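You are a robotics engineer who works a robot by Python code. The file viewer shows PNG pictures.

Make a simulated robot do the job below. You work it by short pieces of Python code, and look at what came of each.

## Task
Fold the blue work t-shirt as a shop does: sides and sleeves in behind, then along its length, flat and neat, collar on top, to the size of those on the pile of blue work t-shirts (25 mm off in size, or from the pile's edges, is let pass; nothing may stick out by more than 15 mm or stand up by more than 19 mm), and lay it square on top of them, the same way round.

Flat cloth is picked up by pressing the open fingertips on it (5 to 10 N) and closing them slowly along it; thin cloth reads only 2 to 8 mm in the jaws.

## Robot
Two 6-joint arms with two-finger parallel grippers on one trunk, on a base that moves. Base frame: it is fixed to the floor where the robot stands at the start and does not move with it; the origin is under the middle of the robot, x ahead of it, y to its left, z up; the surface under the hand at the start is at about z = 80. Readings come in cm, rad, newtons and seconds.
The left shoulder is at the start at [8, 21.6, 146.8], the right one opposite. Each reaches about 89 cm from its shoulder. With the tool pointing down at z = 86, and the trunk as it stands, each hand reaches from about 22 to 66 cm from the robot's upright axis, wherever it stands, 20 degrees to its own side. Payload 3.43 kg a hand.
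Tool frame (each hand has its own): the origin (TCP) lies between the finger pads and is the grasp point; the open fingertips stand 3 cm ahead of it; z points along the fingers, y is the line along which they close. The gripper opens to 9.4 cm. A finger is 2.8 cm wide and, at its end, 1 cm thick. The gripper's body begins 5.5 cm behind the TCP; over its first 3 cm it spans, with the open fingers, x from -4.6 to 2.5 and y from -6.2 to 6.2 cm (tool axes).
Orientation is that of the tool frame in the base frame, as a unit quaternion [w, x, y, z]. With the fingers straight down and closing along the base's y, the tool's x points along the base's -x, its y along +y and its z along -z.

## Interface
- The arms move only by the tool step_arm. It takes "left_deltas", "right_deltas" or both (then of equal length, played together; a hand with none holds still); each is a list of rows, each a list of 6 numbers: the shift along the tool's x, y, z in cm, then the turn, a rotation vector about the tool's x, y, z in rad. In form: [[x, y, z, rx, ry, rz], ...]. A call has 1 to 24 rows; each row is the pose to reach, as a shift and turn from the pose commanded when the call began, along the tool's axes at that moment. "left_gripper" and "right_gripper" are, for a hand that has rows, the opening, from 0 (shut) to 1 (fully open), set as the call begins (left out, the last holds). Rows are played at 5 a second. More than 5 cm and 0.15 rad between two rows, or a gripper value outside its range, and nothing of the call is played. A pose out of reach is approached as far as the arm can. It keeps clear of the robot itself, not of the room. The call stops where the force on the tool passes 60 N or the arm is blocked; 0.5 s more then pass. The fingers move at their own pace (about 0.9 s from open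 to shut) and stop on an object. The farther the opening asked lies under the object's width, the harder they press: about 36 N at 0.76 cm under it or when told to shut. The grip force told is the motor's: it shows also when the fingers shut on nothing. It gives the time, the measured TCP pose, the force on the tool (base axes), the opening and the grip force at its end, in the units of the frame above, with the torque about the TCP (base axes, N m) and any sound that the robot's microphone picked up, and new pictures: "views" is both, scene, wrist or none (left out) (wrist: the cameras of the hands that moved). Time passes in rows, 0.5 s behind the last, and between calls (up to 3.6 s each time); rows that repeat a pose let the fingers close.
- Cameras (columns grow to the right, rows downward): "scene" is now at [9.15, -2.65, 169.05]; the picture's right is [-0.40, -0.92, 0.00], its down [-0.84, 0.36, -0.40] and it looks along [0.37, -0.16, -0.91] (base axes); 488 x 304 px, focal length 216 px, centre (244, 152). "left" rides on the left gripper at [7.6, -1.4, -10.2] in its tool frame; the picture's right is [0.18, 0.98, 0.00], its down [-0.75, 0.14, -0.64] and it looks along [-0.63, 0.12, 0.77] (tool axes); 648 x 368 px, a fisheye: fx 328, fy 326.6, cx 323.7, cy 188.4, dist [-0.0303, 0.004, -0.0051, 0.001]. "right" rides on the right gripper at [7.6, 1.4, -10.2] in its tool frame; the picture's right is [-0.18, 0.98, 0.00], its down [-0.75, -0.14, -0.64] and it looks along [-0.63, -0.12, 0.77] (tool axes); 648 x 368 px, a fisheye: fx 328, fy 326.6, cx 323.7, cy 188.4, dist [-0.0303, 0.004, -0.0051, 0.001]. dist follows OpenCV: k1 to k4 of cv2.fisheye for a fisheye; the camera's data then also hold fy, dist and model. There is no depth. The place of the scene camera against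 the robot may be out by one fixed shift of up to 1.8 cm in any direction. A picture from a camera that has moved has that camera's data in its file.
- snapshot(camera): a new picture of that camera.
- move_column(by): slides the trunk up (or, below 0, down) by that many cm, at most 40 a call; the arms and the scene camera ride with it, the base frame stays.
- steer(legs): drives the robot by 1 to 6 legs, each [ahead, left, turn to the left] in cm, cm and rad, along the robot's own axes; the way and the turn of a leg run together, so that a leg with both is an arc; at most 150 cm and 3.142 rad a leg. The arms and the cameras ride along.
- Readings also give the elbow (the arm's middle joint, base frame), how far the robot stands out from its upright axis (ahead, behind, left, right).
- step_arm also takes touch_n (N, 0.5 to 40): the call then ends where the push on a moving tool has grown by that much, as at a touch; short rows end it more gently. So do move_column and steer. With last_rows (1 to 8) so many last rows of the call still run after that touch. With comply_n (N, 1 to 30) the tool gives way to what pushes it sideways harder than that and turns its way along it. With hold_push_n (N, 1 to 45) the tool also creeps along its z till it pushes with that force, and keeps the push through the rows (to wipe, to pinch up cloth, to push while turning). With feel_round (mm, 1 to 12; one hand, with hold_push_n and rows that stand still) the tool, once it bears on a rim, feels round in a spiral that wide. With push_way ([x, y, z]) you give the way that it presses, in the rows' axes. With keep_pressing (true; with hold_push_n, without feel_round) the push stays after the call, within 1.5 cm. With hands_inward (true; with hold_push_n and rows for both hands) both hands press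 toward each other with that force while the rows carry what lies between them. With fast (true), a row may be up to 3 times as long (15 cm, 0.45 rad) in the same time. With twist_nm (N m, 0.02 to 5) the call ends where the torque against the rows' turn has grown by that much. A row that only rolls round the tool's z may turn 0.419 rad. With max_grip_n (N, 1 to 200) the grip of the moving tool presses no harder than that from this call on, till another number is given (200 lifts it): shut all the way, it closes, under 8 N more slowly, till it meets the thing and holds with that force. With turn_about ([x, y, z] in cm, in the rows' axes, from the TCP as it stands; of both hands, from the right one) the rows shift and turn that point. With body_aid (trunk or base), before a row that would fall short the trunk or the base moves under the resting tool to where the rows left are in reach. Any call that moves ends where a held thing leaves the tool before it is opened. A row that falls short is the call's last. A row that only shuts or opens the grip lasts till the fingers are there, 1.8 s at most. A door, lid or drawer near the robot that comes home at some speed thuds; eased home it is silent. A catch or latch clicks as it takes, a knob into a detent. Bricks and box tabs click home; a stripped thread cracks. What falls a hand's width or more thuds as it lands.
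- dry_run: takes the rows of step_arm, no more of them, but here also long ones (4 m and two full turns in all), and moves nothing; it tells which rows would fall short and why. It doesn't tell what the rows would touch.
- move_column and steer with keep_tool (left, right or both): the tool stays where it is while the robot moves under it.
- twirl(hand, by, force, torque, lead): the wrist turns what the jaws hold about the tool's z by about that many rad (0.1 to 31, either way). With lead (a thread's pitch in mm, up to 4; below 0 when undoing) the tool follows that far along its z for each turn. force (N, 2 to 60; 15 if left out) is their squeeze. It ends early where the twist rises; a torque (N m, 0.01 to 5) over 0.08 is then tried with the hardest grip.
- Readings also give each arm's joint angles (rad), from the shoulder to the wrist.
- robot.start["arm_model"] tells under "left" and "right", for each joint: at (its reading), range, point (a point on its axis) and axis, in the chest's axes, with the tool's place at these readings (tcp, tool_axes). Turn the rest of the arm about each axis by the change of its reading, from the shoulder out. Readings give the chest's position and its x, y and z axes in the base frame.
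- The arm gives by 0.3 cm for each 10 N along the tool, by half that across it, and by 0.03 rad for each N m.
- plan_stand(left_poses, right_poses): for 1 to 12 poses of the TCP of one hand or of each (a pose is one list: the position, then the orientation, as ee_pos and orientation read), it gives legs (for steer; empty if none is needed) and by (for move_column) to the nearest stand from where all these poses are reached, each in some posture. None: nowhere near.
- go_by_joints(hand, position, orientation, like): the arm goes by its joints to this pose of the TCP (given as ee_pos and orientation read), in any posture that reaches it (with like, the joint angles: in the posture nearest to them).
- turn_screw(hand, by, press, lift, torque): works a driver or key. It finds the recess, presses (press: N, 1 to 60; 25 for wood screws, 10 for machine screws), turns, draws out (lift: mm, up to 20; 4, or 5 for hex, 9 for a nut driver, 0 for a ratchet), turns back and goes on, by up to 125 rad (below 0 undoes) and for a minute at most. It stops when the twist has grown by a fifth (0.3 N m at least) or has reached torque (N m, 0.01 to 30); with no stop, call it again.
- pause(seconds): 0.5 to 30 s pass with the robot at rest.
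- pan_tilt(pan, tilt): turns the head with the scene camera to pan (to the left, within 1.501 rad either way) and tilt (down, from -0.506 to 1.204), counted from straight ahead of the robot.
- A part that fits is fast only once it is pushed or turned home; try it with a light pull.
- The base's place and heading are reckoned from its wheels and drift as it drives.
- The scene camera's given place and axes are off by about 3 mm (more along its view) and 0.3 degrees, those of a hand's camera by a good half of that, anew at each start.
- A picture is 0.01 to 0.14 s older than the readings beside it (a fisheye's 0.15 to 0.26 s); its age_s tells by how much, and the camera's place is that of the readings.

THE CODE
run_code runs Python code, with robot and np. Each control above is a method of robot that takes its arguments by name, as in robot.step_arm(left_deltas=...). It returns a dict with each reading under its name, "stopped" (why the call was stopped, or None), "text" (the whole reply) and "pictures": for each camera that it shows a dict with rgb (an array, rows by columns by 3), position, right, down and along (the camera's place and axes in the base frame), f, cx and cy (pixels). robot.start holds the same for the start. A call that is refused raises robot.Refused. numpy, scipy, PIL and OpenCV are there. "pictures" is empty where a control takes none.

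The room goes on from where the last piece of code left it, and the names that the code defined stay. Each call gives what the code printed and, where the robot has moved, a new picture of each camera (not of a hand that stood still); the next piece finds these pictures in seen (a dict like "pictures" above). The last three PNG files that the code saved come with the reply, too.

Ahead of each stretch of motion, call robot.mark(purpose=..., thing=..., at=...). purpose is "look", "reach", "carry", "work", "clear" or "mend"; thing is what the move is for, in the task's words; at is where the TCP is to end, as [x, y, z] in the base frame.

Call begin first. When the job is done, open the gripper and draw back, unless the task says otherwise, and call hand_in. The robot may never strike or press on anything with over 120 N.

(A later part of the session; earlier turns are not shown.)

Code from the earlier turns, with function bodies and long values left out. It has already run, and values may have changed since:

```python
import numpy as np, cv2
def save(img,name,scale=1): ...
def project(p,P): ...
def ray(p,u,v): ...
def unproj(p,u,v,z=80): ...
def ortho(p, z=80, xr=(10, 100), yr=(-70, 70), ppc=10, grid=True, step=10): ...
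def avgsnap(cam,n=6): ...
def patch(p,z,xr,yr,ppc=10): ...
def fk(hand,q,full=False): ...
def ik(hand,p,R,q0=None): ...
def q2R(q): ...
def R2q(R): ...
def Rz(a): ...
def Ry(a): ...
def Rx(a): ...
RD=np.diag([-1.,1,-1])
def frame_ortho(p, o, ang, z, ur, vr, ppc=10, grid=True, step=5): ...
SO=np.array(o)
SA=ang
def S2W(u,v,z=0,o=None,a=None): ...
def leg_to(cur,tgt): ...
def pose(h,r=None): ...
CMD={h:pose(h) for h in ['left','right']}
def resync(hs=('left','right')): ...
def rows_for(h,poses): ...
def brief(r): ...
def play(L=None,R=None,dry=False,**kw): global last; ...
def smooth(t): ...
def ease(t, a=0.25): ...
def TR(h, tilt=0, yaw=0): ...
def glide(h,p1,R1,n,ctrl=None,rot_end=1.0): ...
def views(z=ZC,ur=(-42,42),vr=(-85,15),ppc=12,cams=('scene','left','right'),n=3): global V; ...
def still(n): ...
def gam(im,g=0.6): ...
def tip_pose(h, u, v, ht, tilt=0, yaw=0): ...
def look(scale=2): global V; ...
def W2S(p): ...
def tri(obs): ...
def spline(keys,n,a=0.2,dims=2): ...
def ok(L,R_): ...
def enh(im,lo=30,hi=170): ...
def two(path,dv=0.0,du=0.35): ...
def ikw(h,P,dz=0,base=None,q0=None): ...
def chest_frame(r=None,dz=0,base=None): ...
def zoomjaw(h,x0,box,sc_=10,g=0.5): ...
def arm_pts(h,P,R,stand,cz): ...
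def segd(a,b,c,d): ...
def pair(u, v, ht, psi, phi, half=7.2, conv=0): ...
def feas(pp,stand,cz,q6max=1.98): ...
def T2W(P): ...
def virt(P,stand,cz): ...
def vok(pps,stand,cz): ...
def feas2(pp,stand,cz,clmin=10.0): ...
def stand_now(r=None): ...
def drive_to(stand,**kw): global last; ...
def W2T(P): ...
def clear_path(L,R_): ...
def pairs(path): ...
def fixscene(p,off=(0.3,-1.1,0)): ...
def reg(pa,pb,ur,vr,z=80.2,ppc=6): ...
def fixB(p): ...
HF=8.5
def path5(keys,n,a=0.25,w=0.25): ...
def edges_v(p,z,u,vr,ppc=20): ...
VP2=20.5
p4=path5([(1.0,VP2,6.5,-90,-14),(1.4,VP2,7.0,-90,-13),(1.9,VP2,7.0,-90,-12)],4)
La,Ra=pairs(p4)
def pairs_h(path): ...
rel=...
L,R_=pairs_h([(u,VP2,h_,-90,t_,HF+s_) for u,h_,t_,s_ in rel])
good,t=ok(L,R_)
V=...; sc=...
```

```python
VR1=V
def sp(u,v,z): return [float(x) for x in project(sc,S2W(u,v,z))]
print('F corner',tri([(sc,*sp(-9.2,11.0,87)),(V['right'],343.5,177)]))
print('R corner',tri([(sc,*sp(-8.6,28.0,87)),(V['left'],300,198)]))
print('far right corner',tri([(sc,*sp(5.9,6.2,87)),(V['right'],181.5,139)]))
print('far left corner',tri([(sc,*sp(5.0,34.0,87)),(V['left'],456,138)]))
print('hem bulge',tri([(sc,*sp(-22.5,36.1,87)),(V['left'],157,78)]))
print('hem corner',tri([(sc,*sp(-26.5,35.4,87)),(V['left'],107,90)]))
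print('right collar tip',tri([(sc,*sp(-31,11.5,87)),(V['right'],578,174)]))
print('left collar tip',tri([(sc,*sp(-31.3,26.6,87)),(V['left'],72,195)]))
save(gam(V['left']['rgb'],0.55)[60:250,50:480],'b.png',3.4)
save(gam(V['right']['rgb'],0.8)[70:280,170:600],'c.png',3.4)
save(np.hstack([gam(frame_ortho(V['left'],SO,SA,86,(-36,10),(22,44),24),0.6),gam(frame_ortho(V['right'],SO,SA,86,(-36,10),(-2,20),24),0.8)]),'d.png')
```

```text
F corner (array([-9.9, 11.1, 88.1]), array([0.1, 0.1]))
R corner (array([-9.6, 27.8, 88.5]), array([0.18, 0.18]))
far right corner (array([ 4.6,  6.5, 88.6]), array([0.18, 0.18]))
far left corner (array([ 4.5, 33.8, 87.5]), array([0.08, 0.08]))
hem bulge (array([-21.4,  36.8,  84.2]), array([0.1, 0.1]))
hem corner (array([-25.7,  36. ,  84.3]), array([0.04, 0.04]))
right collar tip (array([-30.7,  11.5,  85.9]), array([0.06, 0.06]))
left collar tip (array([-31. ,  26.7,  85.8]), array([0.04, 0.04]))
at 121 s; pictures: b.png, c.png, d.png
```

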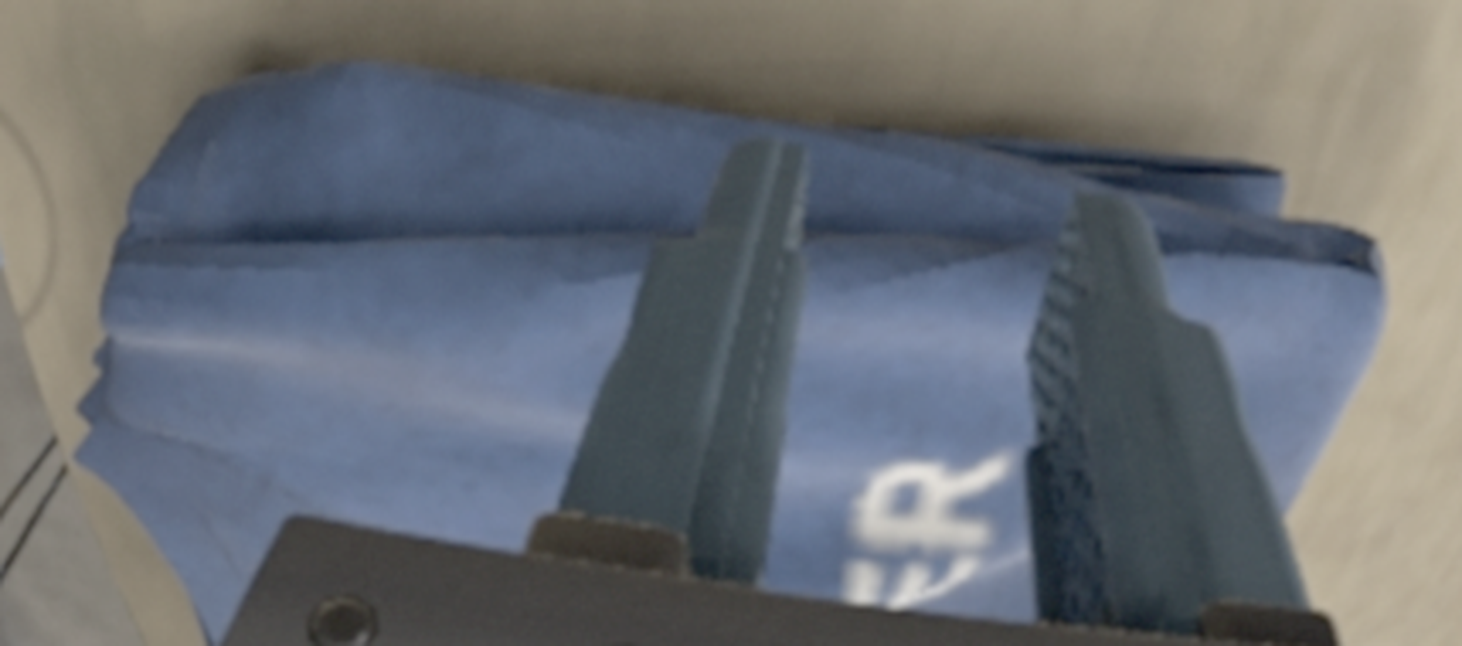

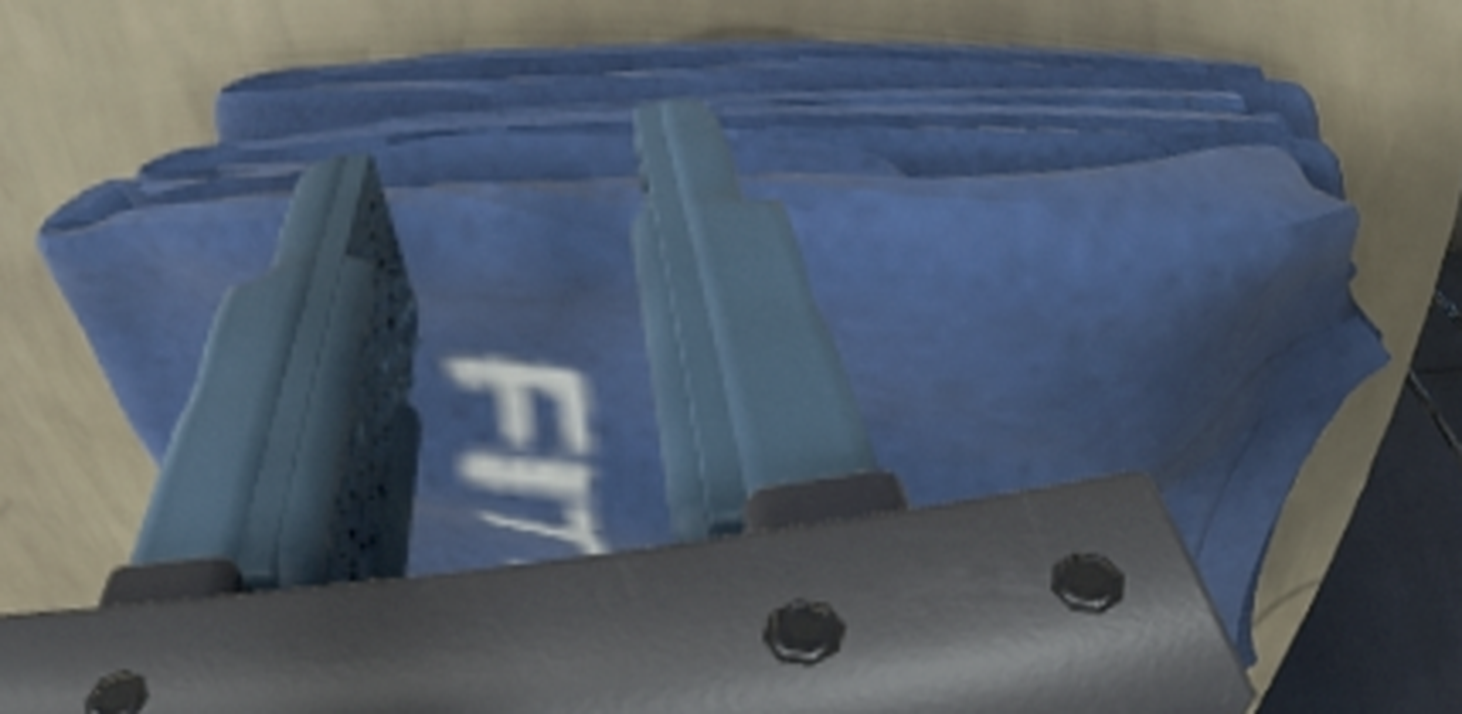

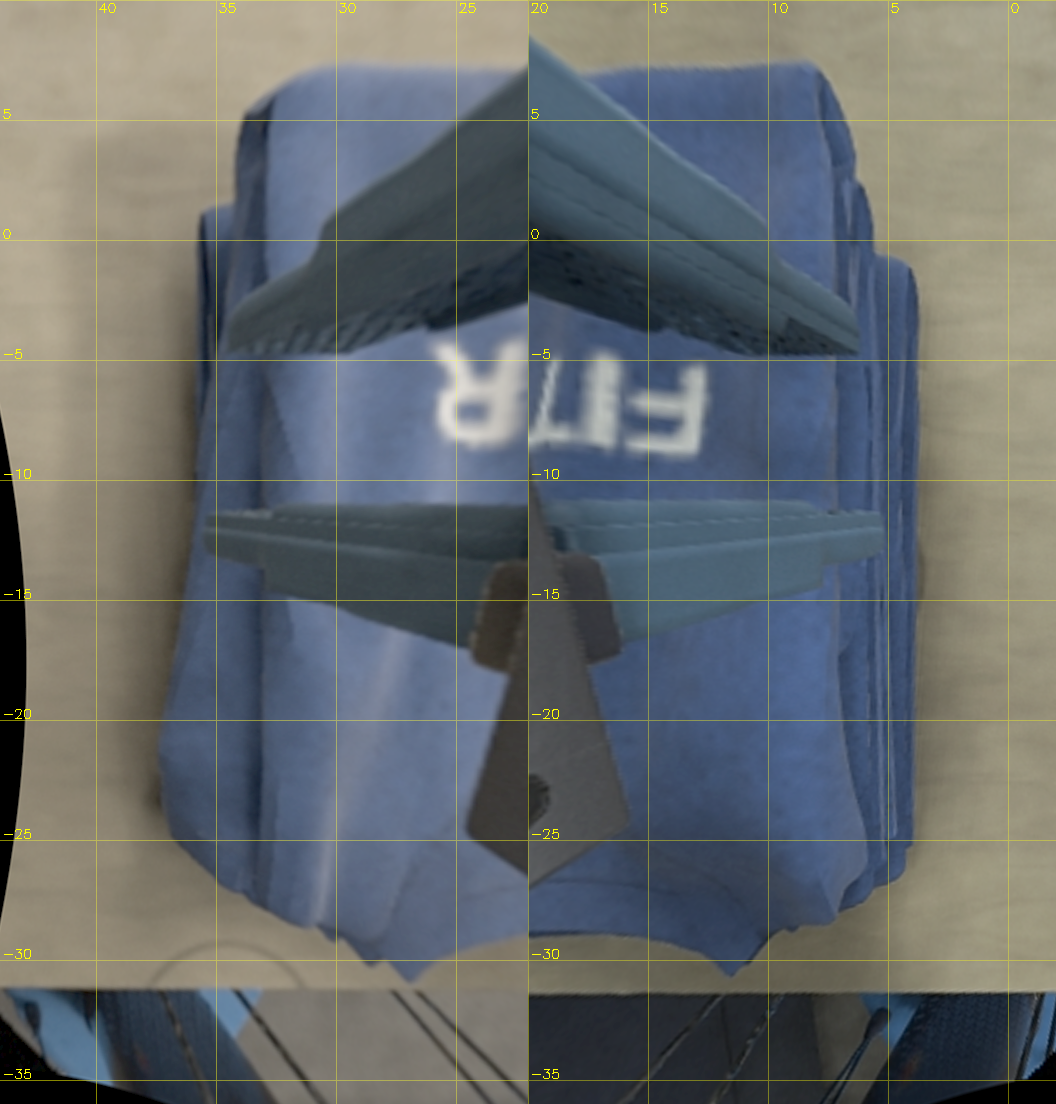

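```python
robot.mark(purpose='mend',thing='hem half of the folded t-shirt, which sticks out on the left',at=[float(x) for x in S2W(-20.5,9.7,89)])
last=robot.move_column(by=5);brief(last);resync()
VR2={c:avgsnap(c,8) for c in ('scene','left','right')}
def hand_pose(h,u,v,z,tilt=0,yaw=0,roll=0):
    # fingertips at (u,v,z); closing along u; tilt>0 fingers forward; roll>0 fingers toward +v
    R=Rz(SA+np.radians(yaw))@Rx(np.radians(roll))@Ry(np.radians(-tilt))@Rz(-np.pi/2 if h=='left' else np.pi/2)@RD
    return (S2W(u,v,z)-3*R[:,2],R)
g=hand_pose('right',-20.5,11.8,90.5)
R_=glide('right',g[0],g[1],8,ctrl=np.r_[g[0][:2],99]);good,t=ok(None,R_);print(t)
if good:
    r=play(None,R_,right_gripper=0.5)
    V={c:avgsnap(c,8) for c in ('scene','left','right')}
    save(np.vstack([gam(VR2['left']['rgb'],0.6),gam(VR2['right']['rgb'],0.8)]),'h1.png',2)
    save(gam(V['right']['rgb'],0.8),'h.png',2.3)
```

```text
t 121.9 stopped None
  left uvz [-12.46  38.48 103.22] F [ 1.3 -1.   1.3] w 3.38 g 0.1 q [-0.021, 0.028, 0.0, 2.117, -0.007, -1.887, -1.552]
  right uvz [-12.49   2.51 103.2 ] F [ 1.5 -1.2  0.2] w 3.35 g 0.0 q [-0.19, 0.045, 0.0, 2.098, -0.051, -1.885, -1.407]
  chest [14.82, 39.4, 144.97]
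every row is in reach
t 123.9 stopped None
  left uvz [-12.45  38.48 103.26] F [ 1.4 -1.1  1.3] w 3.38 g 0.0 q [-0.021, 0.03, 0.0, 2.119, -0.007, -1.887, -1.552]
  right uvz [-20.46  11.79  93.49] F [ 0.9  0.2 -0.1] w 4.65 g 0.0 q [-0.471, -0.017, 0.0, 1.871, 0.0, -1.859, -1.101]
  chest [14.81, 39.4, 144.97]
at 124 s; pictures: scene, right, left, h1.png, h.png
```

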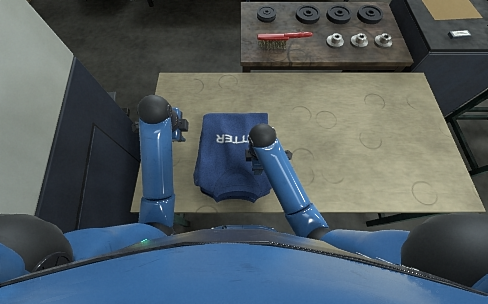

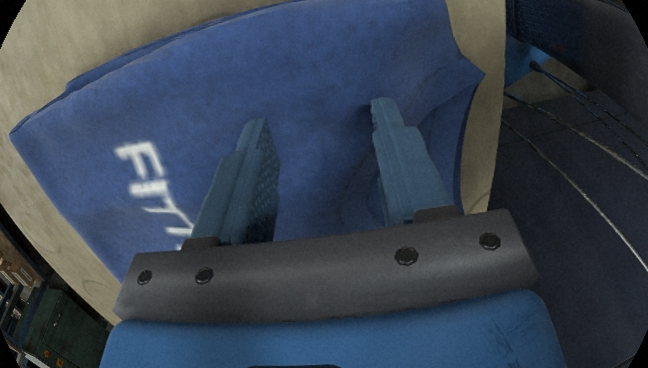

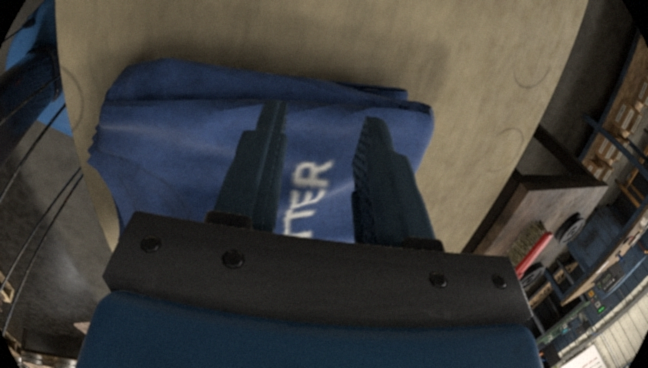

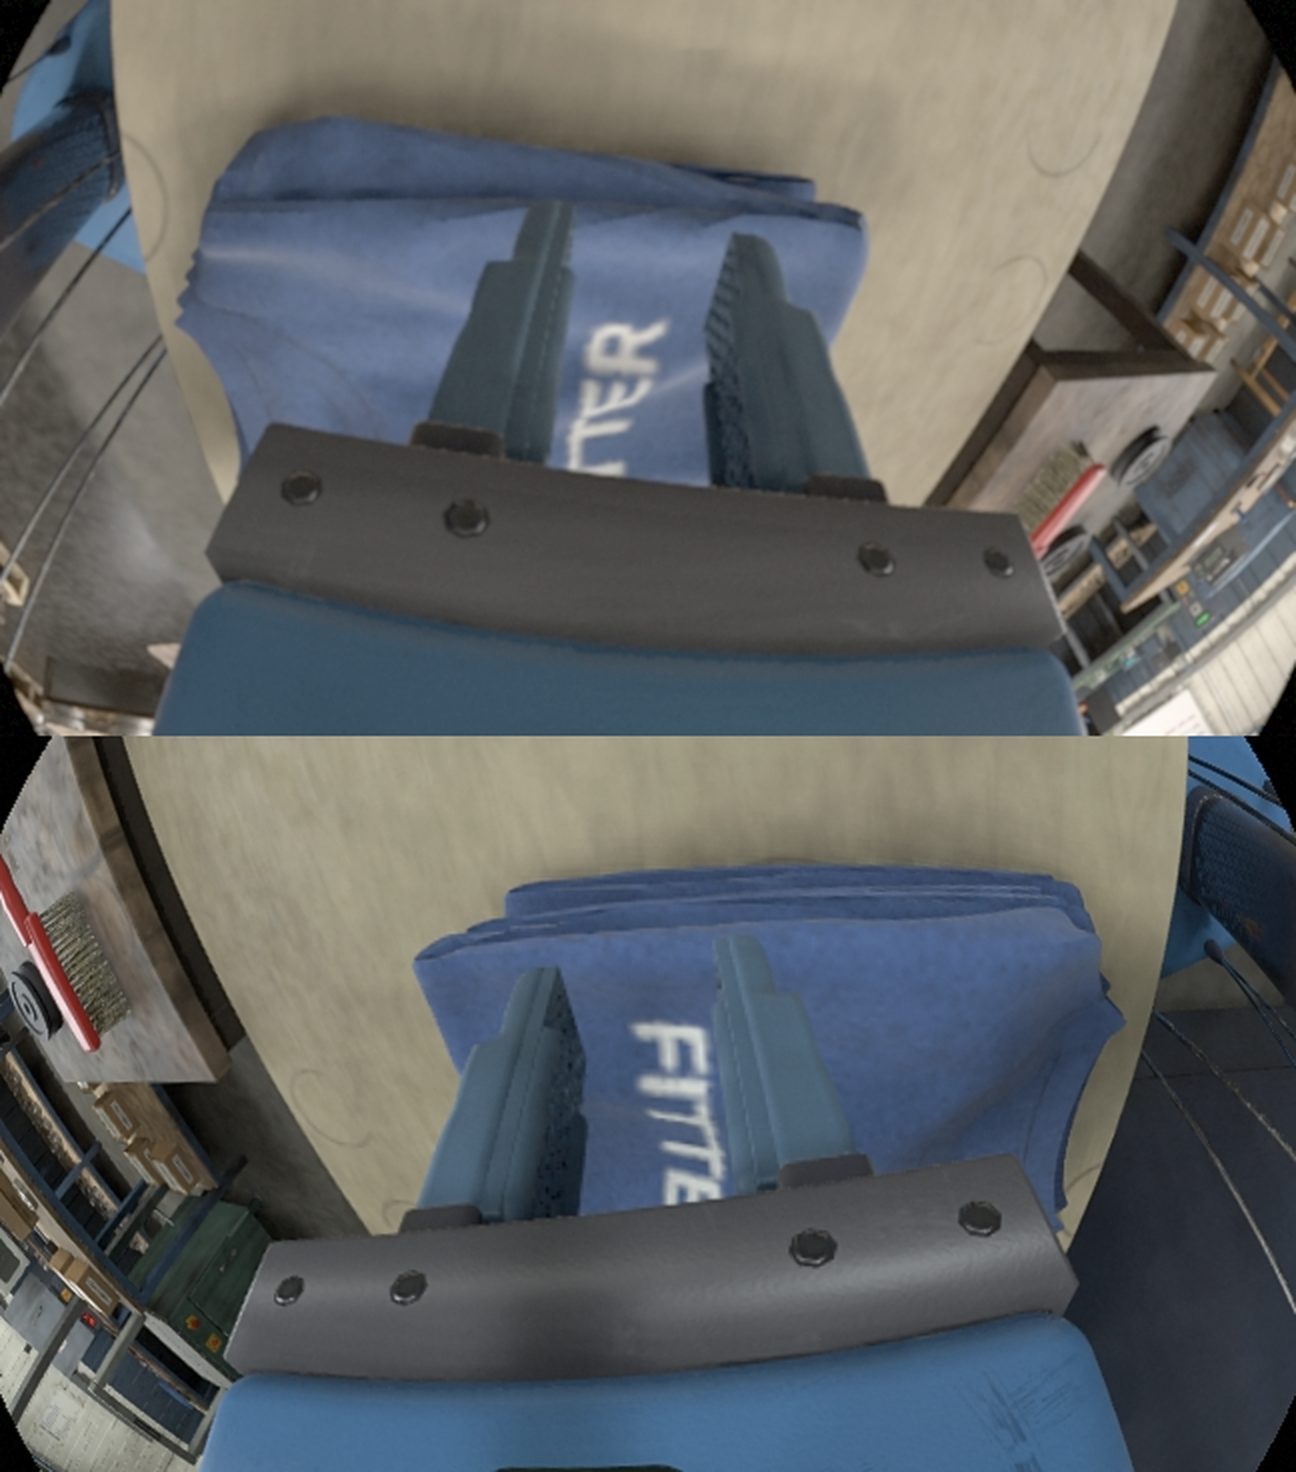

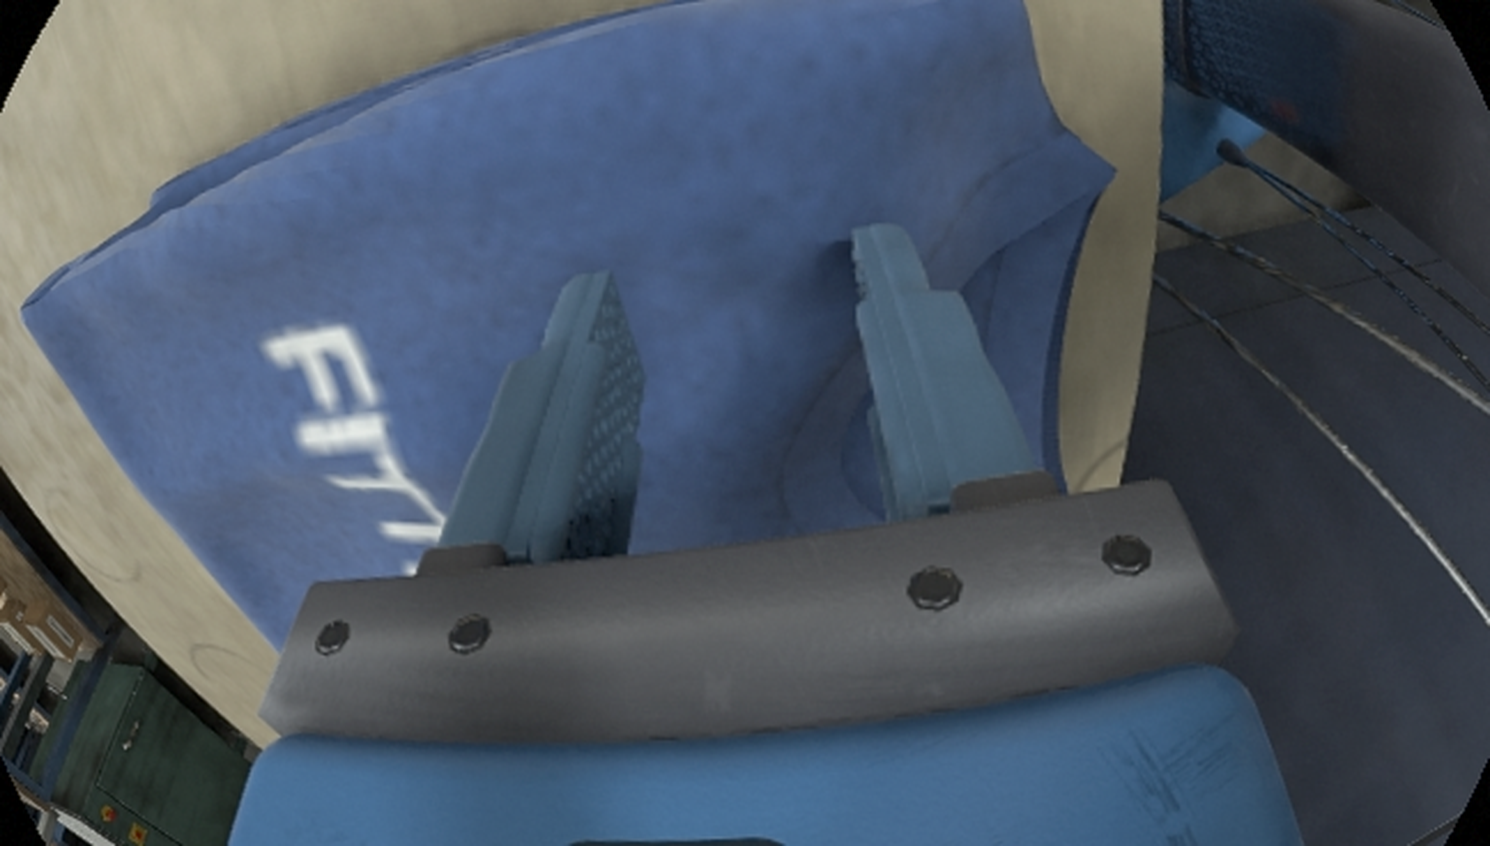

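```python
def hmap(views,ur=(-34,8),vr=(3,39),zs=np.arange(83,91.6,0.15),ppc=8,win=1.0,s1=0.6,s2=3.0):
    pre=[]
    for p in views:
        rgb=p['rgb'].astype(np.float32);g=np.log(rgb.sum(2)+10)
        hp=cv2.GaussianBlur(g,(0,0),s1)-cv2.GaussianBlur(g,(0,0),s2)
        sm=cv2.GaussianBlur(rgb,(0,0),1.5)
        m=((sm[...,2]>1.22*sm[...,1])&(sm[...,2]>1.4*sm[...,0]))|(sm.min(2)>120)&(sm[...,2]>sm[...,0]*0.97)
        m=cv2.erode(m.astype(np.uint8),np.ones((5,5),np.uint8)).astype(np.float32)
        pre.append((p,np.clip(hp,-0.03,0.03),m))
    us=np.arange(ur[1],ur[0],-1/ppc);vs=np.arange(vr[1],vr[0],-1/ppc);U,W=np.meshgrid(us,vs,indexing='ij')
    XY=(Rz(SA)[:2,:2]@np.stack([U.ravel(),W.ravel()])).T+SO
    G=lambda a:cv2.GaussianBlur(a,(0,0),win*ppc)
    cost=[]
    for z in zs:
        P=np.c_[XY,np.full(len(XY),z)].reshape(*U.shape,3);ims=[]
        for p,hp,m in pre:
            u,v=project(p,P);u=u.astype(np.float32);v=v.astype(np.float32)
            ims.append((cv2.remap(hp,u,v,cv2.INTER_LINEAR),cv2.remap(m,u,v,cv2.INTER_LINEAR)))
        tot=np.zeros(U.shape,np.float32);wt=np.zeros(U.shape,np.float32)
        for i in range(len(ims)):
            for j in range(i):
                m=ims[i][1]*ims[j][1];a=ims[i][0]*m;b=ims[j][0]*m;w=G(m)
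                ncc=G(a*b)/np.sqrt(G(a*a)*G(b*b)+1e-12);w=np.where(w>0.35,w,0);tot+=ncc*w;wt+=w
        cost.append(tot/(wt+0.3))
    C=np.array(cost);return zs[C.argmax(0)],C.max(0),us,vs
def showh(H,Q,us,vs,name,lo=85,hi=90,qmin=0.3,sc_=3):
    im=cv2.applyColorMap(np.clip((H-lo)/(hi-lo)*255,0,255).astype(np.uint8),cv2.COLORMAP_JET)[...,::-1].copy();im[Q<qmin]=40
    im=cv2.resize(im,None,fx=sc_,fy=sc_,interpolation=cv2.INTER_NEAREST);ppc=1/abs(us[1]-us[0])
    for u in range(int(us[-1])+1,int(us[0]),3):
        for v in range(int(vs[-1])+1,int(vs[0]),3):
            i=int((us[0]-u)*ppc);j=int((vs[0]-v)*ppc)
            if Q[i,j]>qmin: cv2.putText(im,'%.1f'%H[i,j],(j*sc_-16,i*sc_+4),0,0.45,(0,0,0),1)
        cv2.putText(im,str(u),(0,int((us[0]-u)*ppc)*sc_+4),0,0.45,(255,255,255),1)
    for v in range(int(vs[-1])+1,int(vs[0]),3): cv2.putText(im,str(v),(int((vs[0]-v)*ppc)*sc_-8,12),0,0.45,(255,255,255),1)
    save(im,name)
VR3=V
H,Q,us,vs=hmap([VR1['right'],VR2['right'],VR3['right'],VR1['left'],VR2['left']])
showh(H,Q,us,vs,'a.png',qmin=0.22)
```

```text
at 124 s; pictures: a.png
```

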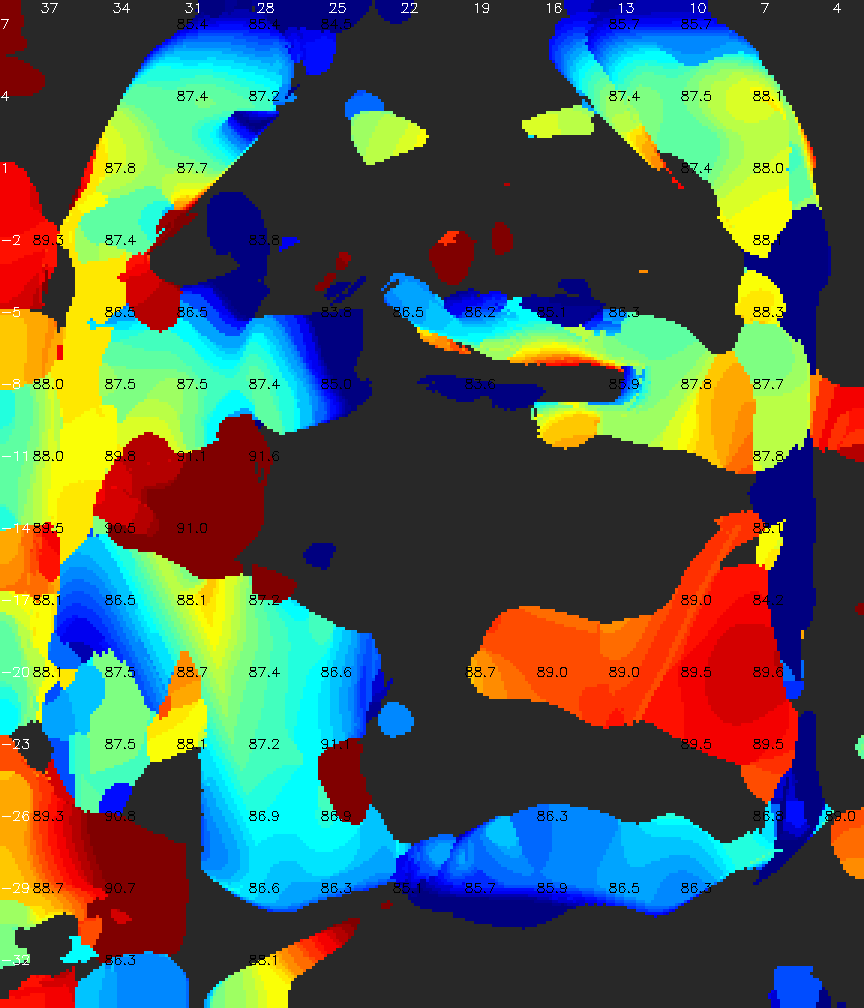

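```python
g=hand_pose('right',-19,-0.5,87.2,tilt=0,yaw=0,roll=50)
R_=glide('right',g[0],g[1],10,ctrl=S2W(-19.5,1,95));good,t=ok(None,R_);print(t)
print([np.round(W2S(p+3*R[:,2]),1) for p,R in R_])
if good:
    robot.mark(purpose='look',thing='layers of the folded t-shirt, right side',at=[float(x) for x in g[0]])
    r=play(None,R_,right_gripper=1.0)
    VS=avgsnap('right',10);print(W2S(VS['position']))
    save(gam(VS['rgb'],0.6)[::-1,::-1][100:330],'h.png',2.4)
```

```text
every row is in reach
[array([-20.4,  11.3,  90.6]), array([-20.3,   9.9,  90.7]), array([-20.1,   7.7,  90.9]), array([-19.8,   5.8,  90.8]), array([-19.6,   4. ,  90.4]), array([-19.4,   2.5,  89.9]), array([-19.3,   1.2,  89.1]), array([-19.1,   0.2,  88.2]), array([-19. ,  -0.3,  87.5]), array([-19. ,  -0.5,  87.2])]
t 126.5 stopped None
  left uvz [-12.46  38.49 103.27] F [ 1.2 -1.5  0.8] w 3.38 g 0.0 q [-0.021, 0.03, 0.0, 2.119, -0.007, -1.887, -1.552]
  right uvz [-19.04  -2.76  89.18] F [-1.5 -2.8 -0.3] w 9.4 g 0.0 q [0.424, 0.01, 0.0, 1.475, 0.808, -1.834, -1.918]
  chest [14.8, 39.42, 144.97]
[-20.56519224 -15.50747136  89.91      ]
at 126 s; pictures: scene, right, h.png
```

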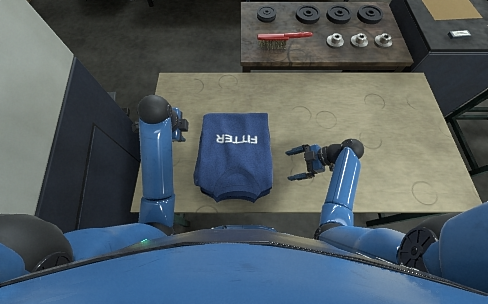

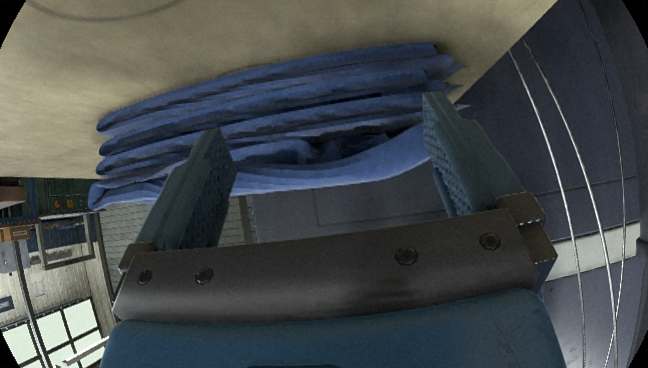

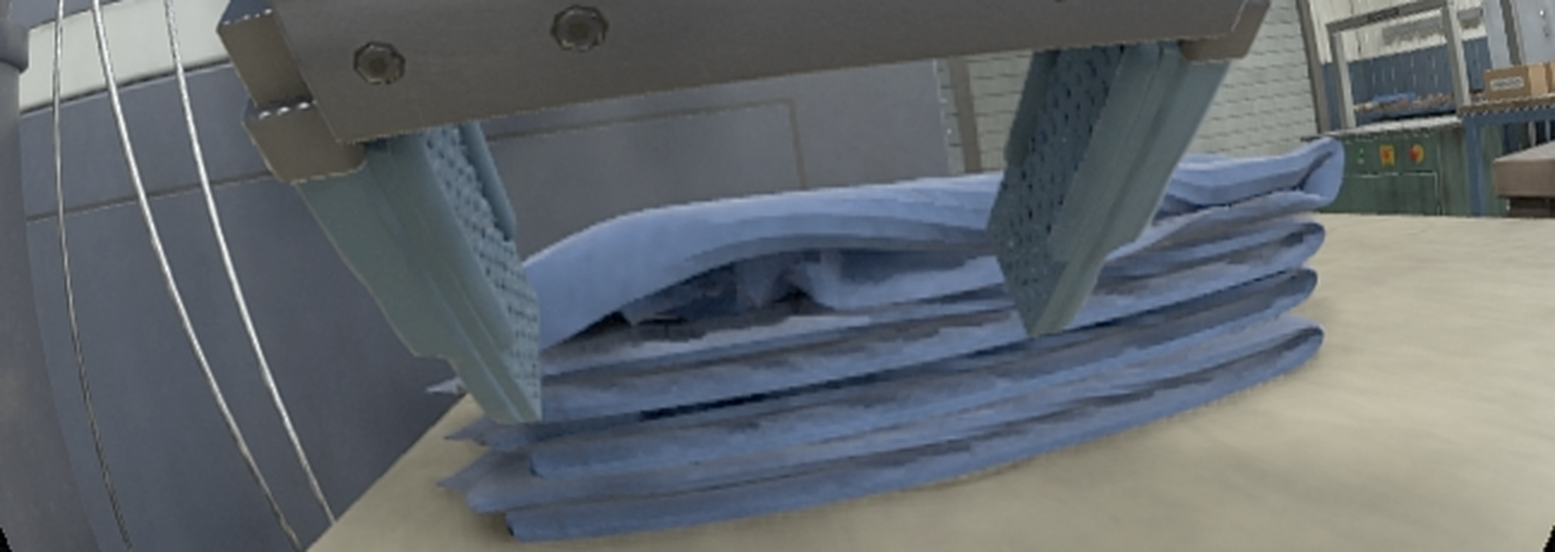

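```python
VS=avgsnap('right',24)
def side(p,v0,ur=(-35,8),zr=(79,93),ppc=35,g=0.5,flip=False,step=2):
    us=np.arange(ur[0],ur[1],1/ppc);zs=np.arange(zr[1],zr[0],-1/ppc)
    if flip: us=us[::-1]
    Z,U=np.meshgrid(zs,us,indexing='ij')
    XY=(Rz(SA)[:2,:2]@np.stack([U.ravel(),np.full(U.size,v0)])).T+SO
    P=np.c_[XY,Z.ravel()].reshape(*U.shape,3);u,v=project(p,P)
    im=gam(cv2.remap(p['rgb'],u.astype(np.float32),v.astype(np.float32),cv2.INTER_CUBIC),g);ov=im.copy()
    for z in range(int(zr[0])+1,int(zr[1])):
        r_=int((zr[1]-z)*ppc);cv2.line(ov,(0,r_),(im.shape[1],r_),(255,255,0),1);cv2.putText(im,str(z),(0,r_),0,0.45,(255,255,0),1)
    for u_ in range(int(ur[0])+1,int(ur[1]),step):
        c=int(abs(u_-us[0])*ppc);cv2.line(ov,(c,0),(c,im.shape[0]),(255,255,0),1);cv2.putText(im,str(u_),(c,12),0,0.45,(255,255,0),1)
    return cv2.addWeighted(ov,0.15,im,0.85,0)
save(side(VS,6.3),'a.png')
cr=VS['rgb'][::-1,::-1][175:255,215:420].astype(float)
cr=np.clip((cr-10)/110,0,1)**0.6*255
save(cr,'b.png',7.5)
```

```text
at 126 s; pictures: a.png, b.png
```

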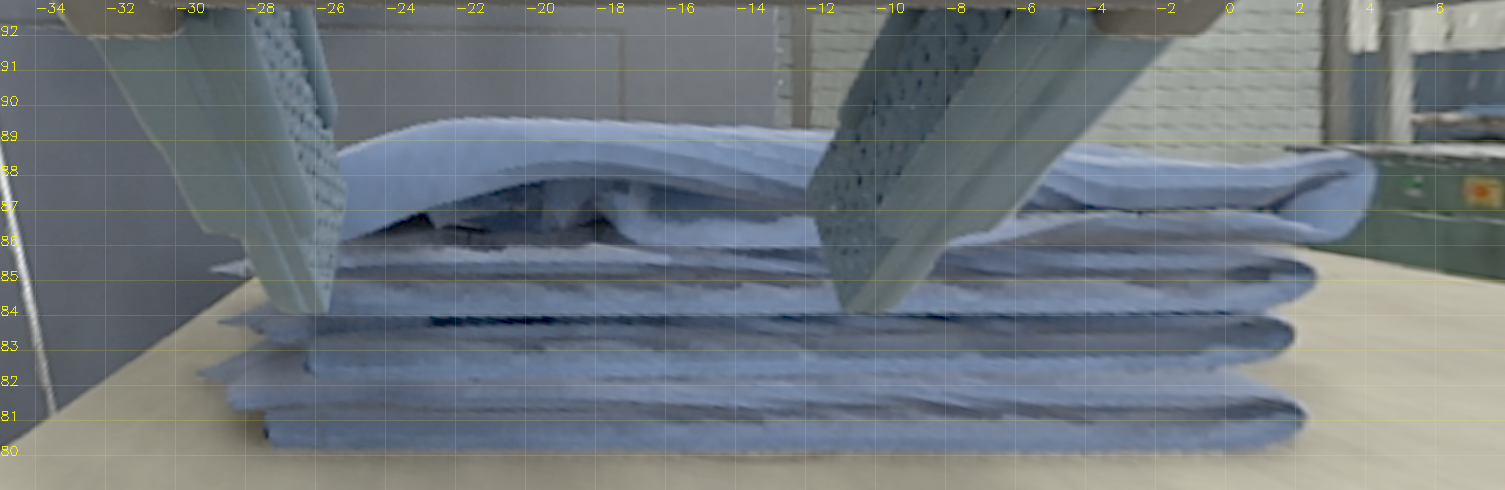

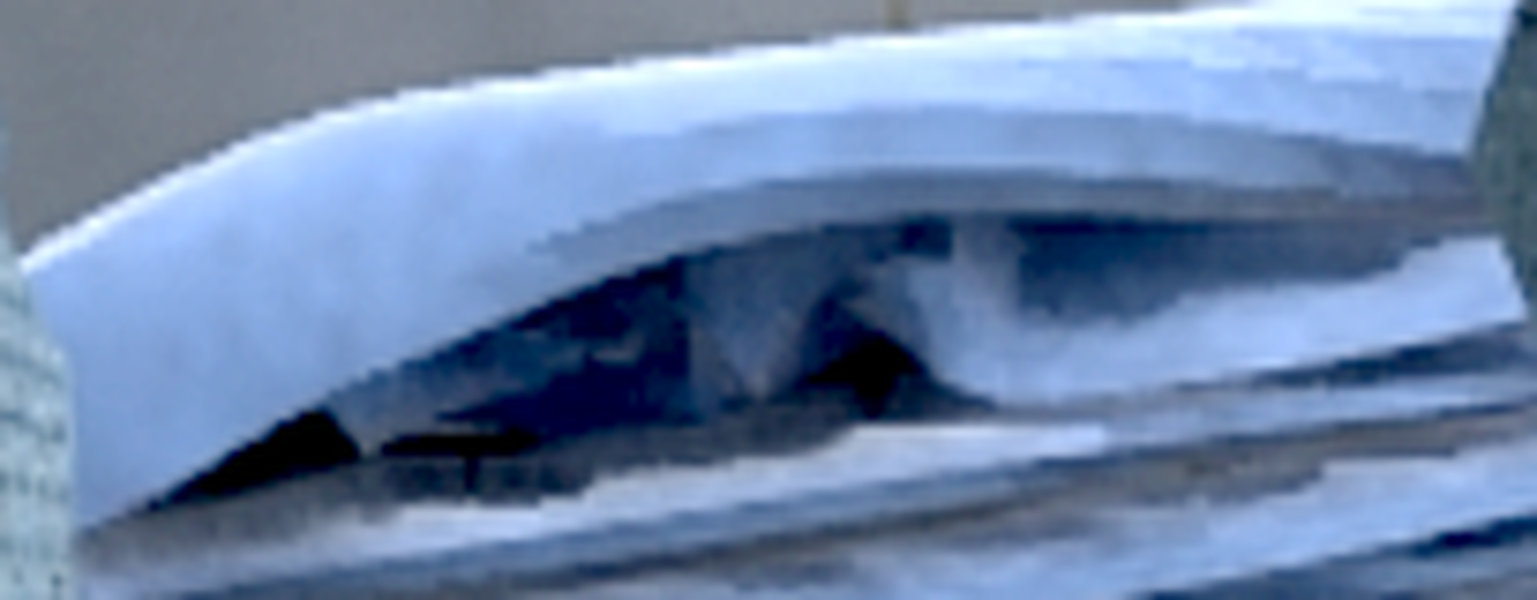

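```python
resync(['left'])
GU,GV=-26.8,12.2
g=hand_pose('left',GU,GV,88.8,yaw=90)
L=glide('left',g[0],g[1],14,ctrl=np.r_[g[0][:2],101]);good,t=ok(L,None);print(t)
if good:
    robot.mark(purpose='mend',thing='right shoulder of the folded t-shirt: lift it to free the buckled hem corner',at=[float(x) for x in hand_pose('left',GU,GV,86,yaw=90)[0]])
    r=play(L,None,left_gripper=0.5)
    V={c:avgsnap(c,6) for c in ('left','right')}
    save(gam(V['left']['rgb'],0.55),'h.png',2.3)
    save(gam(frame_ortho(V['left'],SO,SA,86.3,(-36,-12),(0,30),40,step=2),0.55),'a.png')
```

```text
every row is in reach
Traceback (most recent call last):
  File "code56", line 8, in <module>
    r=play(L,None,left_gripper=0.5)
  File "code7", line 24, in play
    r=robot.step_arm(**a,**kw);last=r
Refused: row 5 steps farther than a row can; nothing moved
at 126 s; pictures: scene
```

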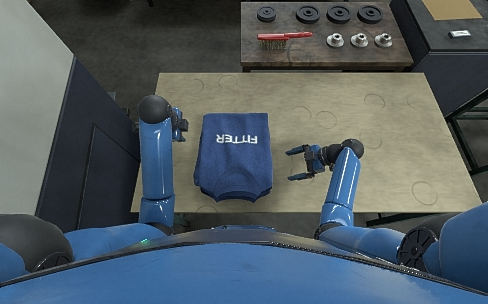

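```python
L=glide('left',g[0],g[1],17,ctrl=np.r_[g[0][:2],101])
r=play(L,None,left_gripper=0.5)
V={c:avgsnap(c,6) for c in ('left','right')}
save(gam(V['left']['rgb'],0.55),'h.png',2.3)
save(gam(frame_ortho(V['left'],SO,SA,86.3,(-36,-12),(0,30),40,step=2),0.55),'a.png')
```

```text
t 130.1 stopped None
  left uvz [-26.74  12.15  91.79] F [ 1.7 -0.2  1. ] w 4.67 g 0.1 q [-0.836, 0.03, 0.0, 1.766, -0.002, -1.796, 0.841]
  right uvz [-19.02  -2.79  89.19] F [-1.5 -2.8 -0.4] w 9.4 g 0.0 q [0.424, 0.01, 0.0, 1.475, 0.808, -1.834, -1.918]
  chest [14.81, 39.39, 144.97]
at 130 s; pictures: scene, left, h.png, a.png
```

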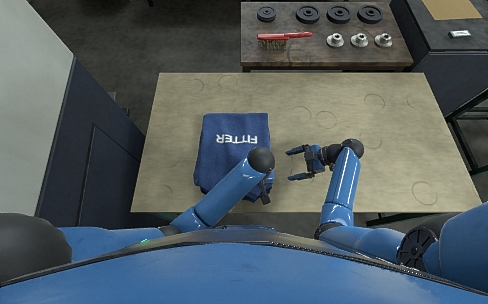

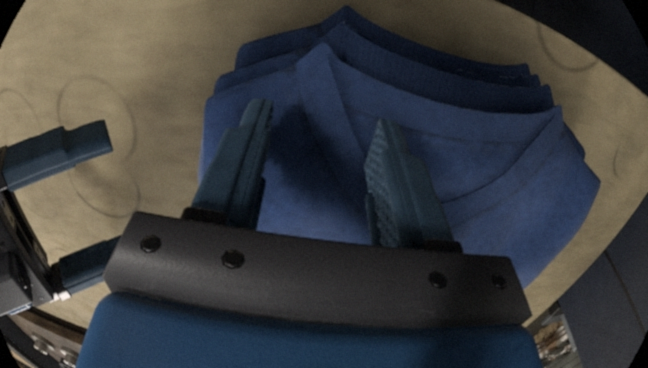

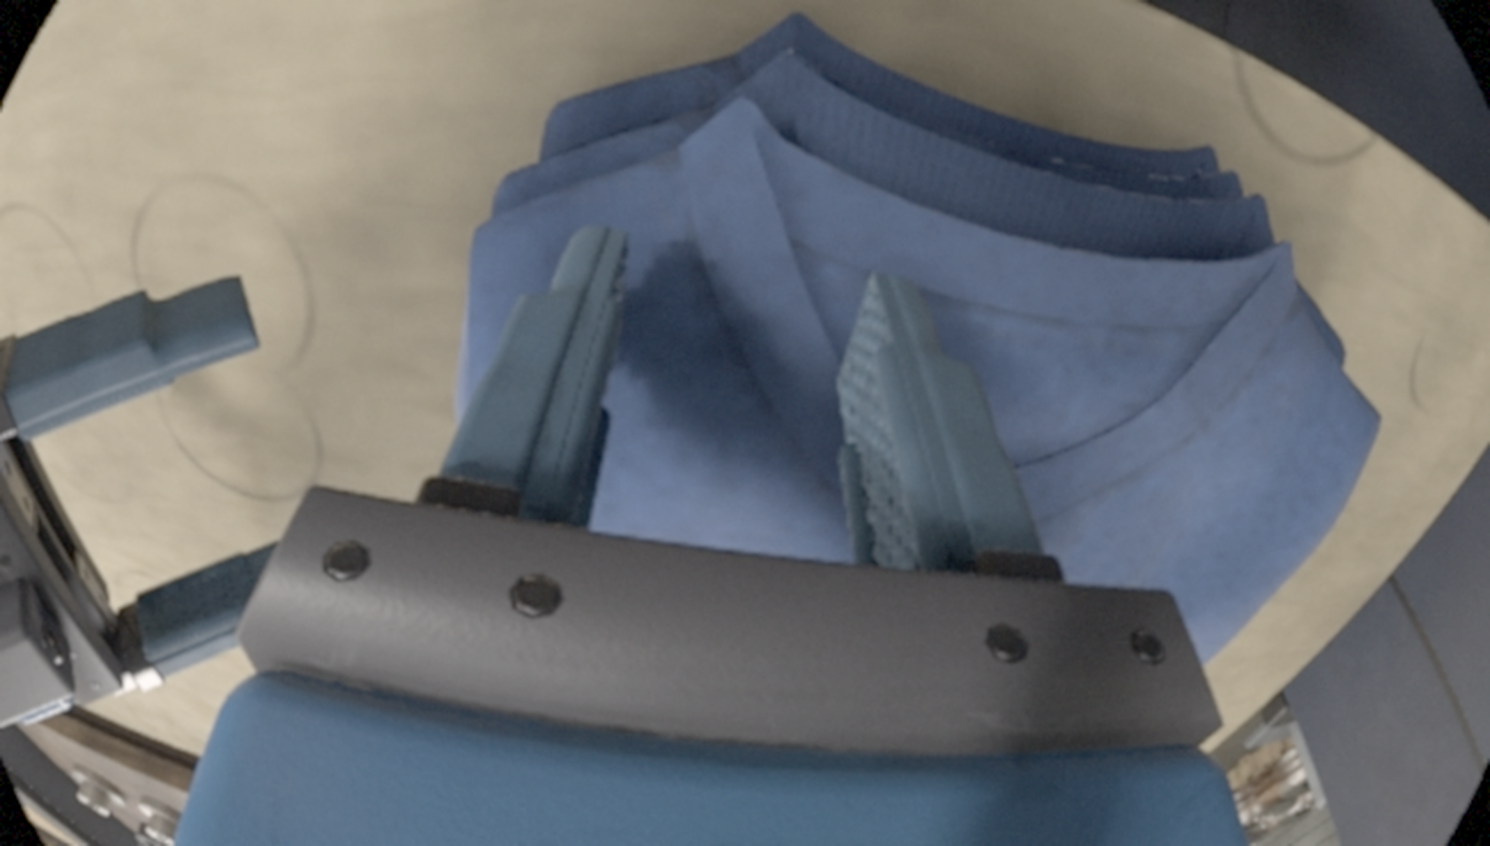

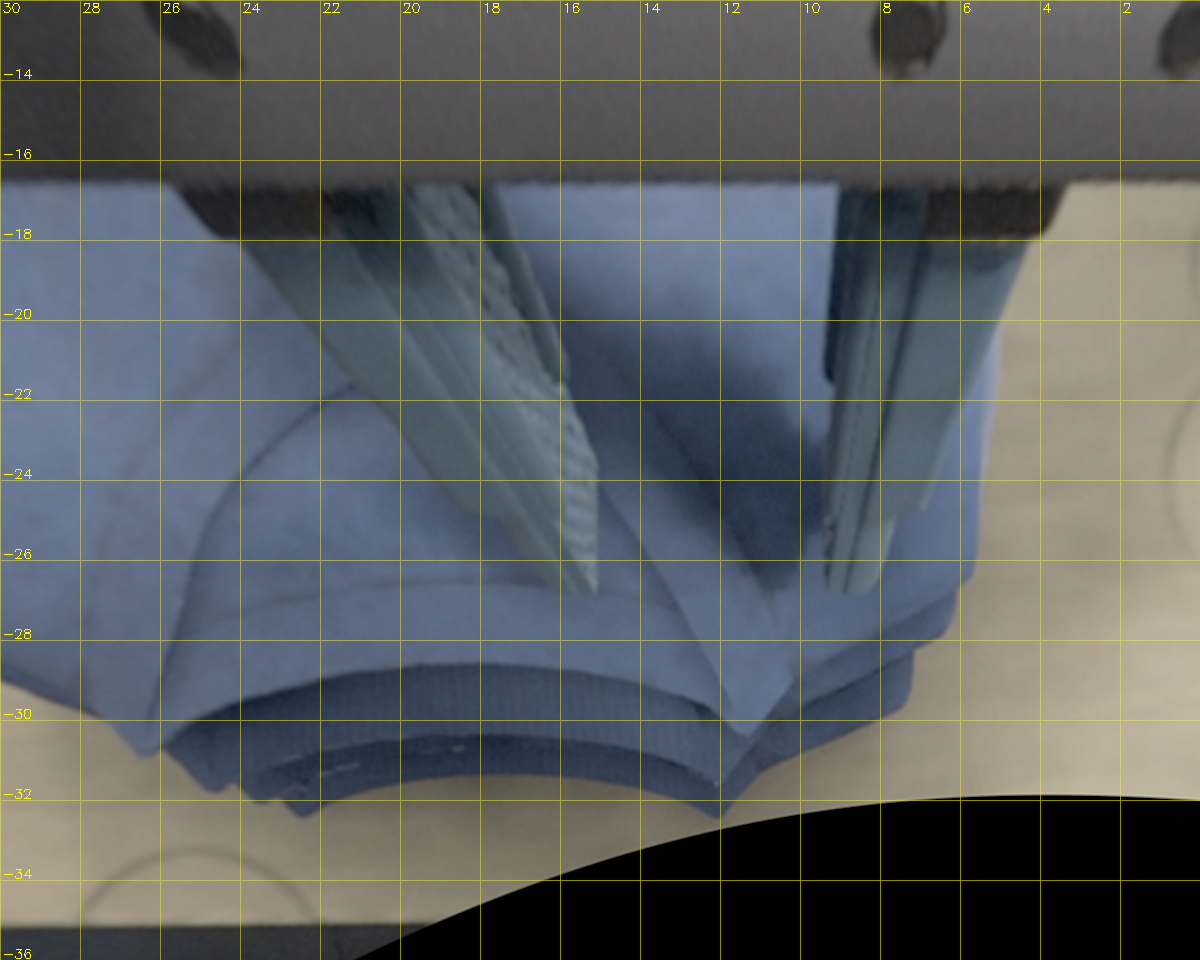

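```python
ps=fixscene(avgsnap('scene',4))
pl=avgsnap('left',3)
pr=avgsnap('right',3)
save(ps['rgb'],'scene.png',3)
save(gam(pl['rgb'],0.7),'left.png',2)
save(gam(pr['rgb'],0.7),'right.png',2)
```

```text
at 130 s; pictures: scene.png, left.png, right.png
```

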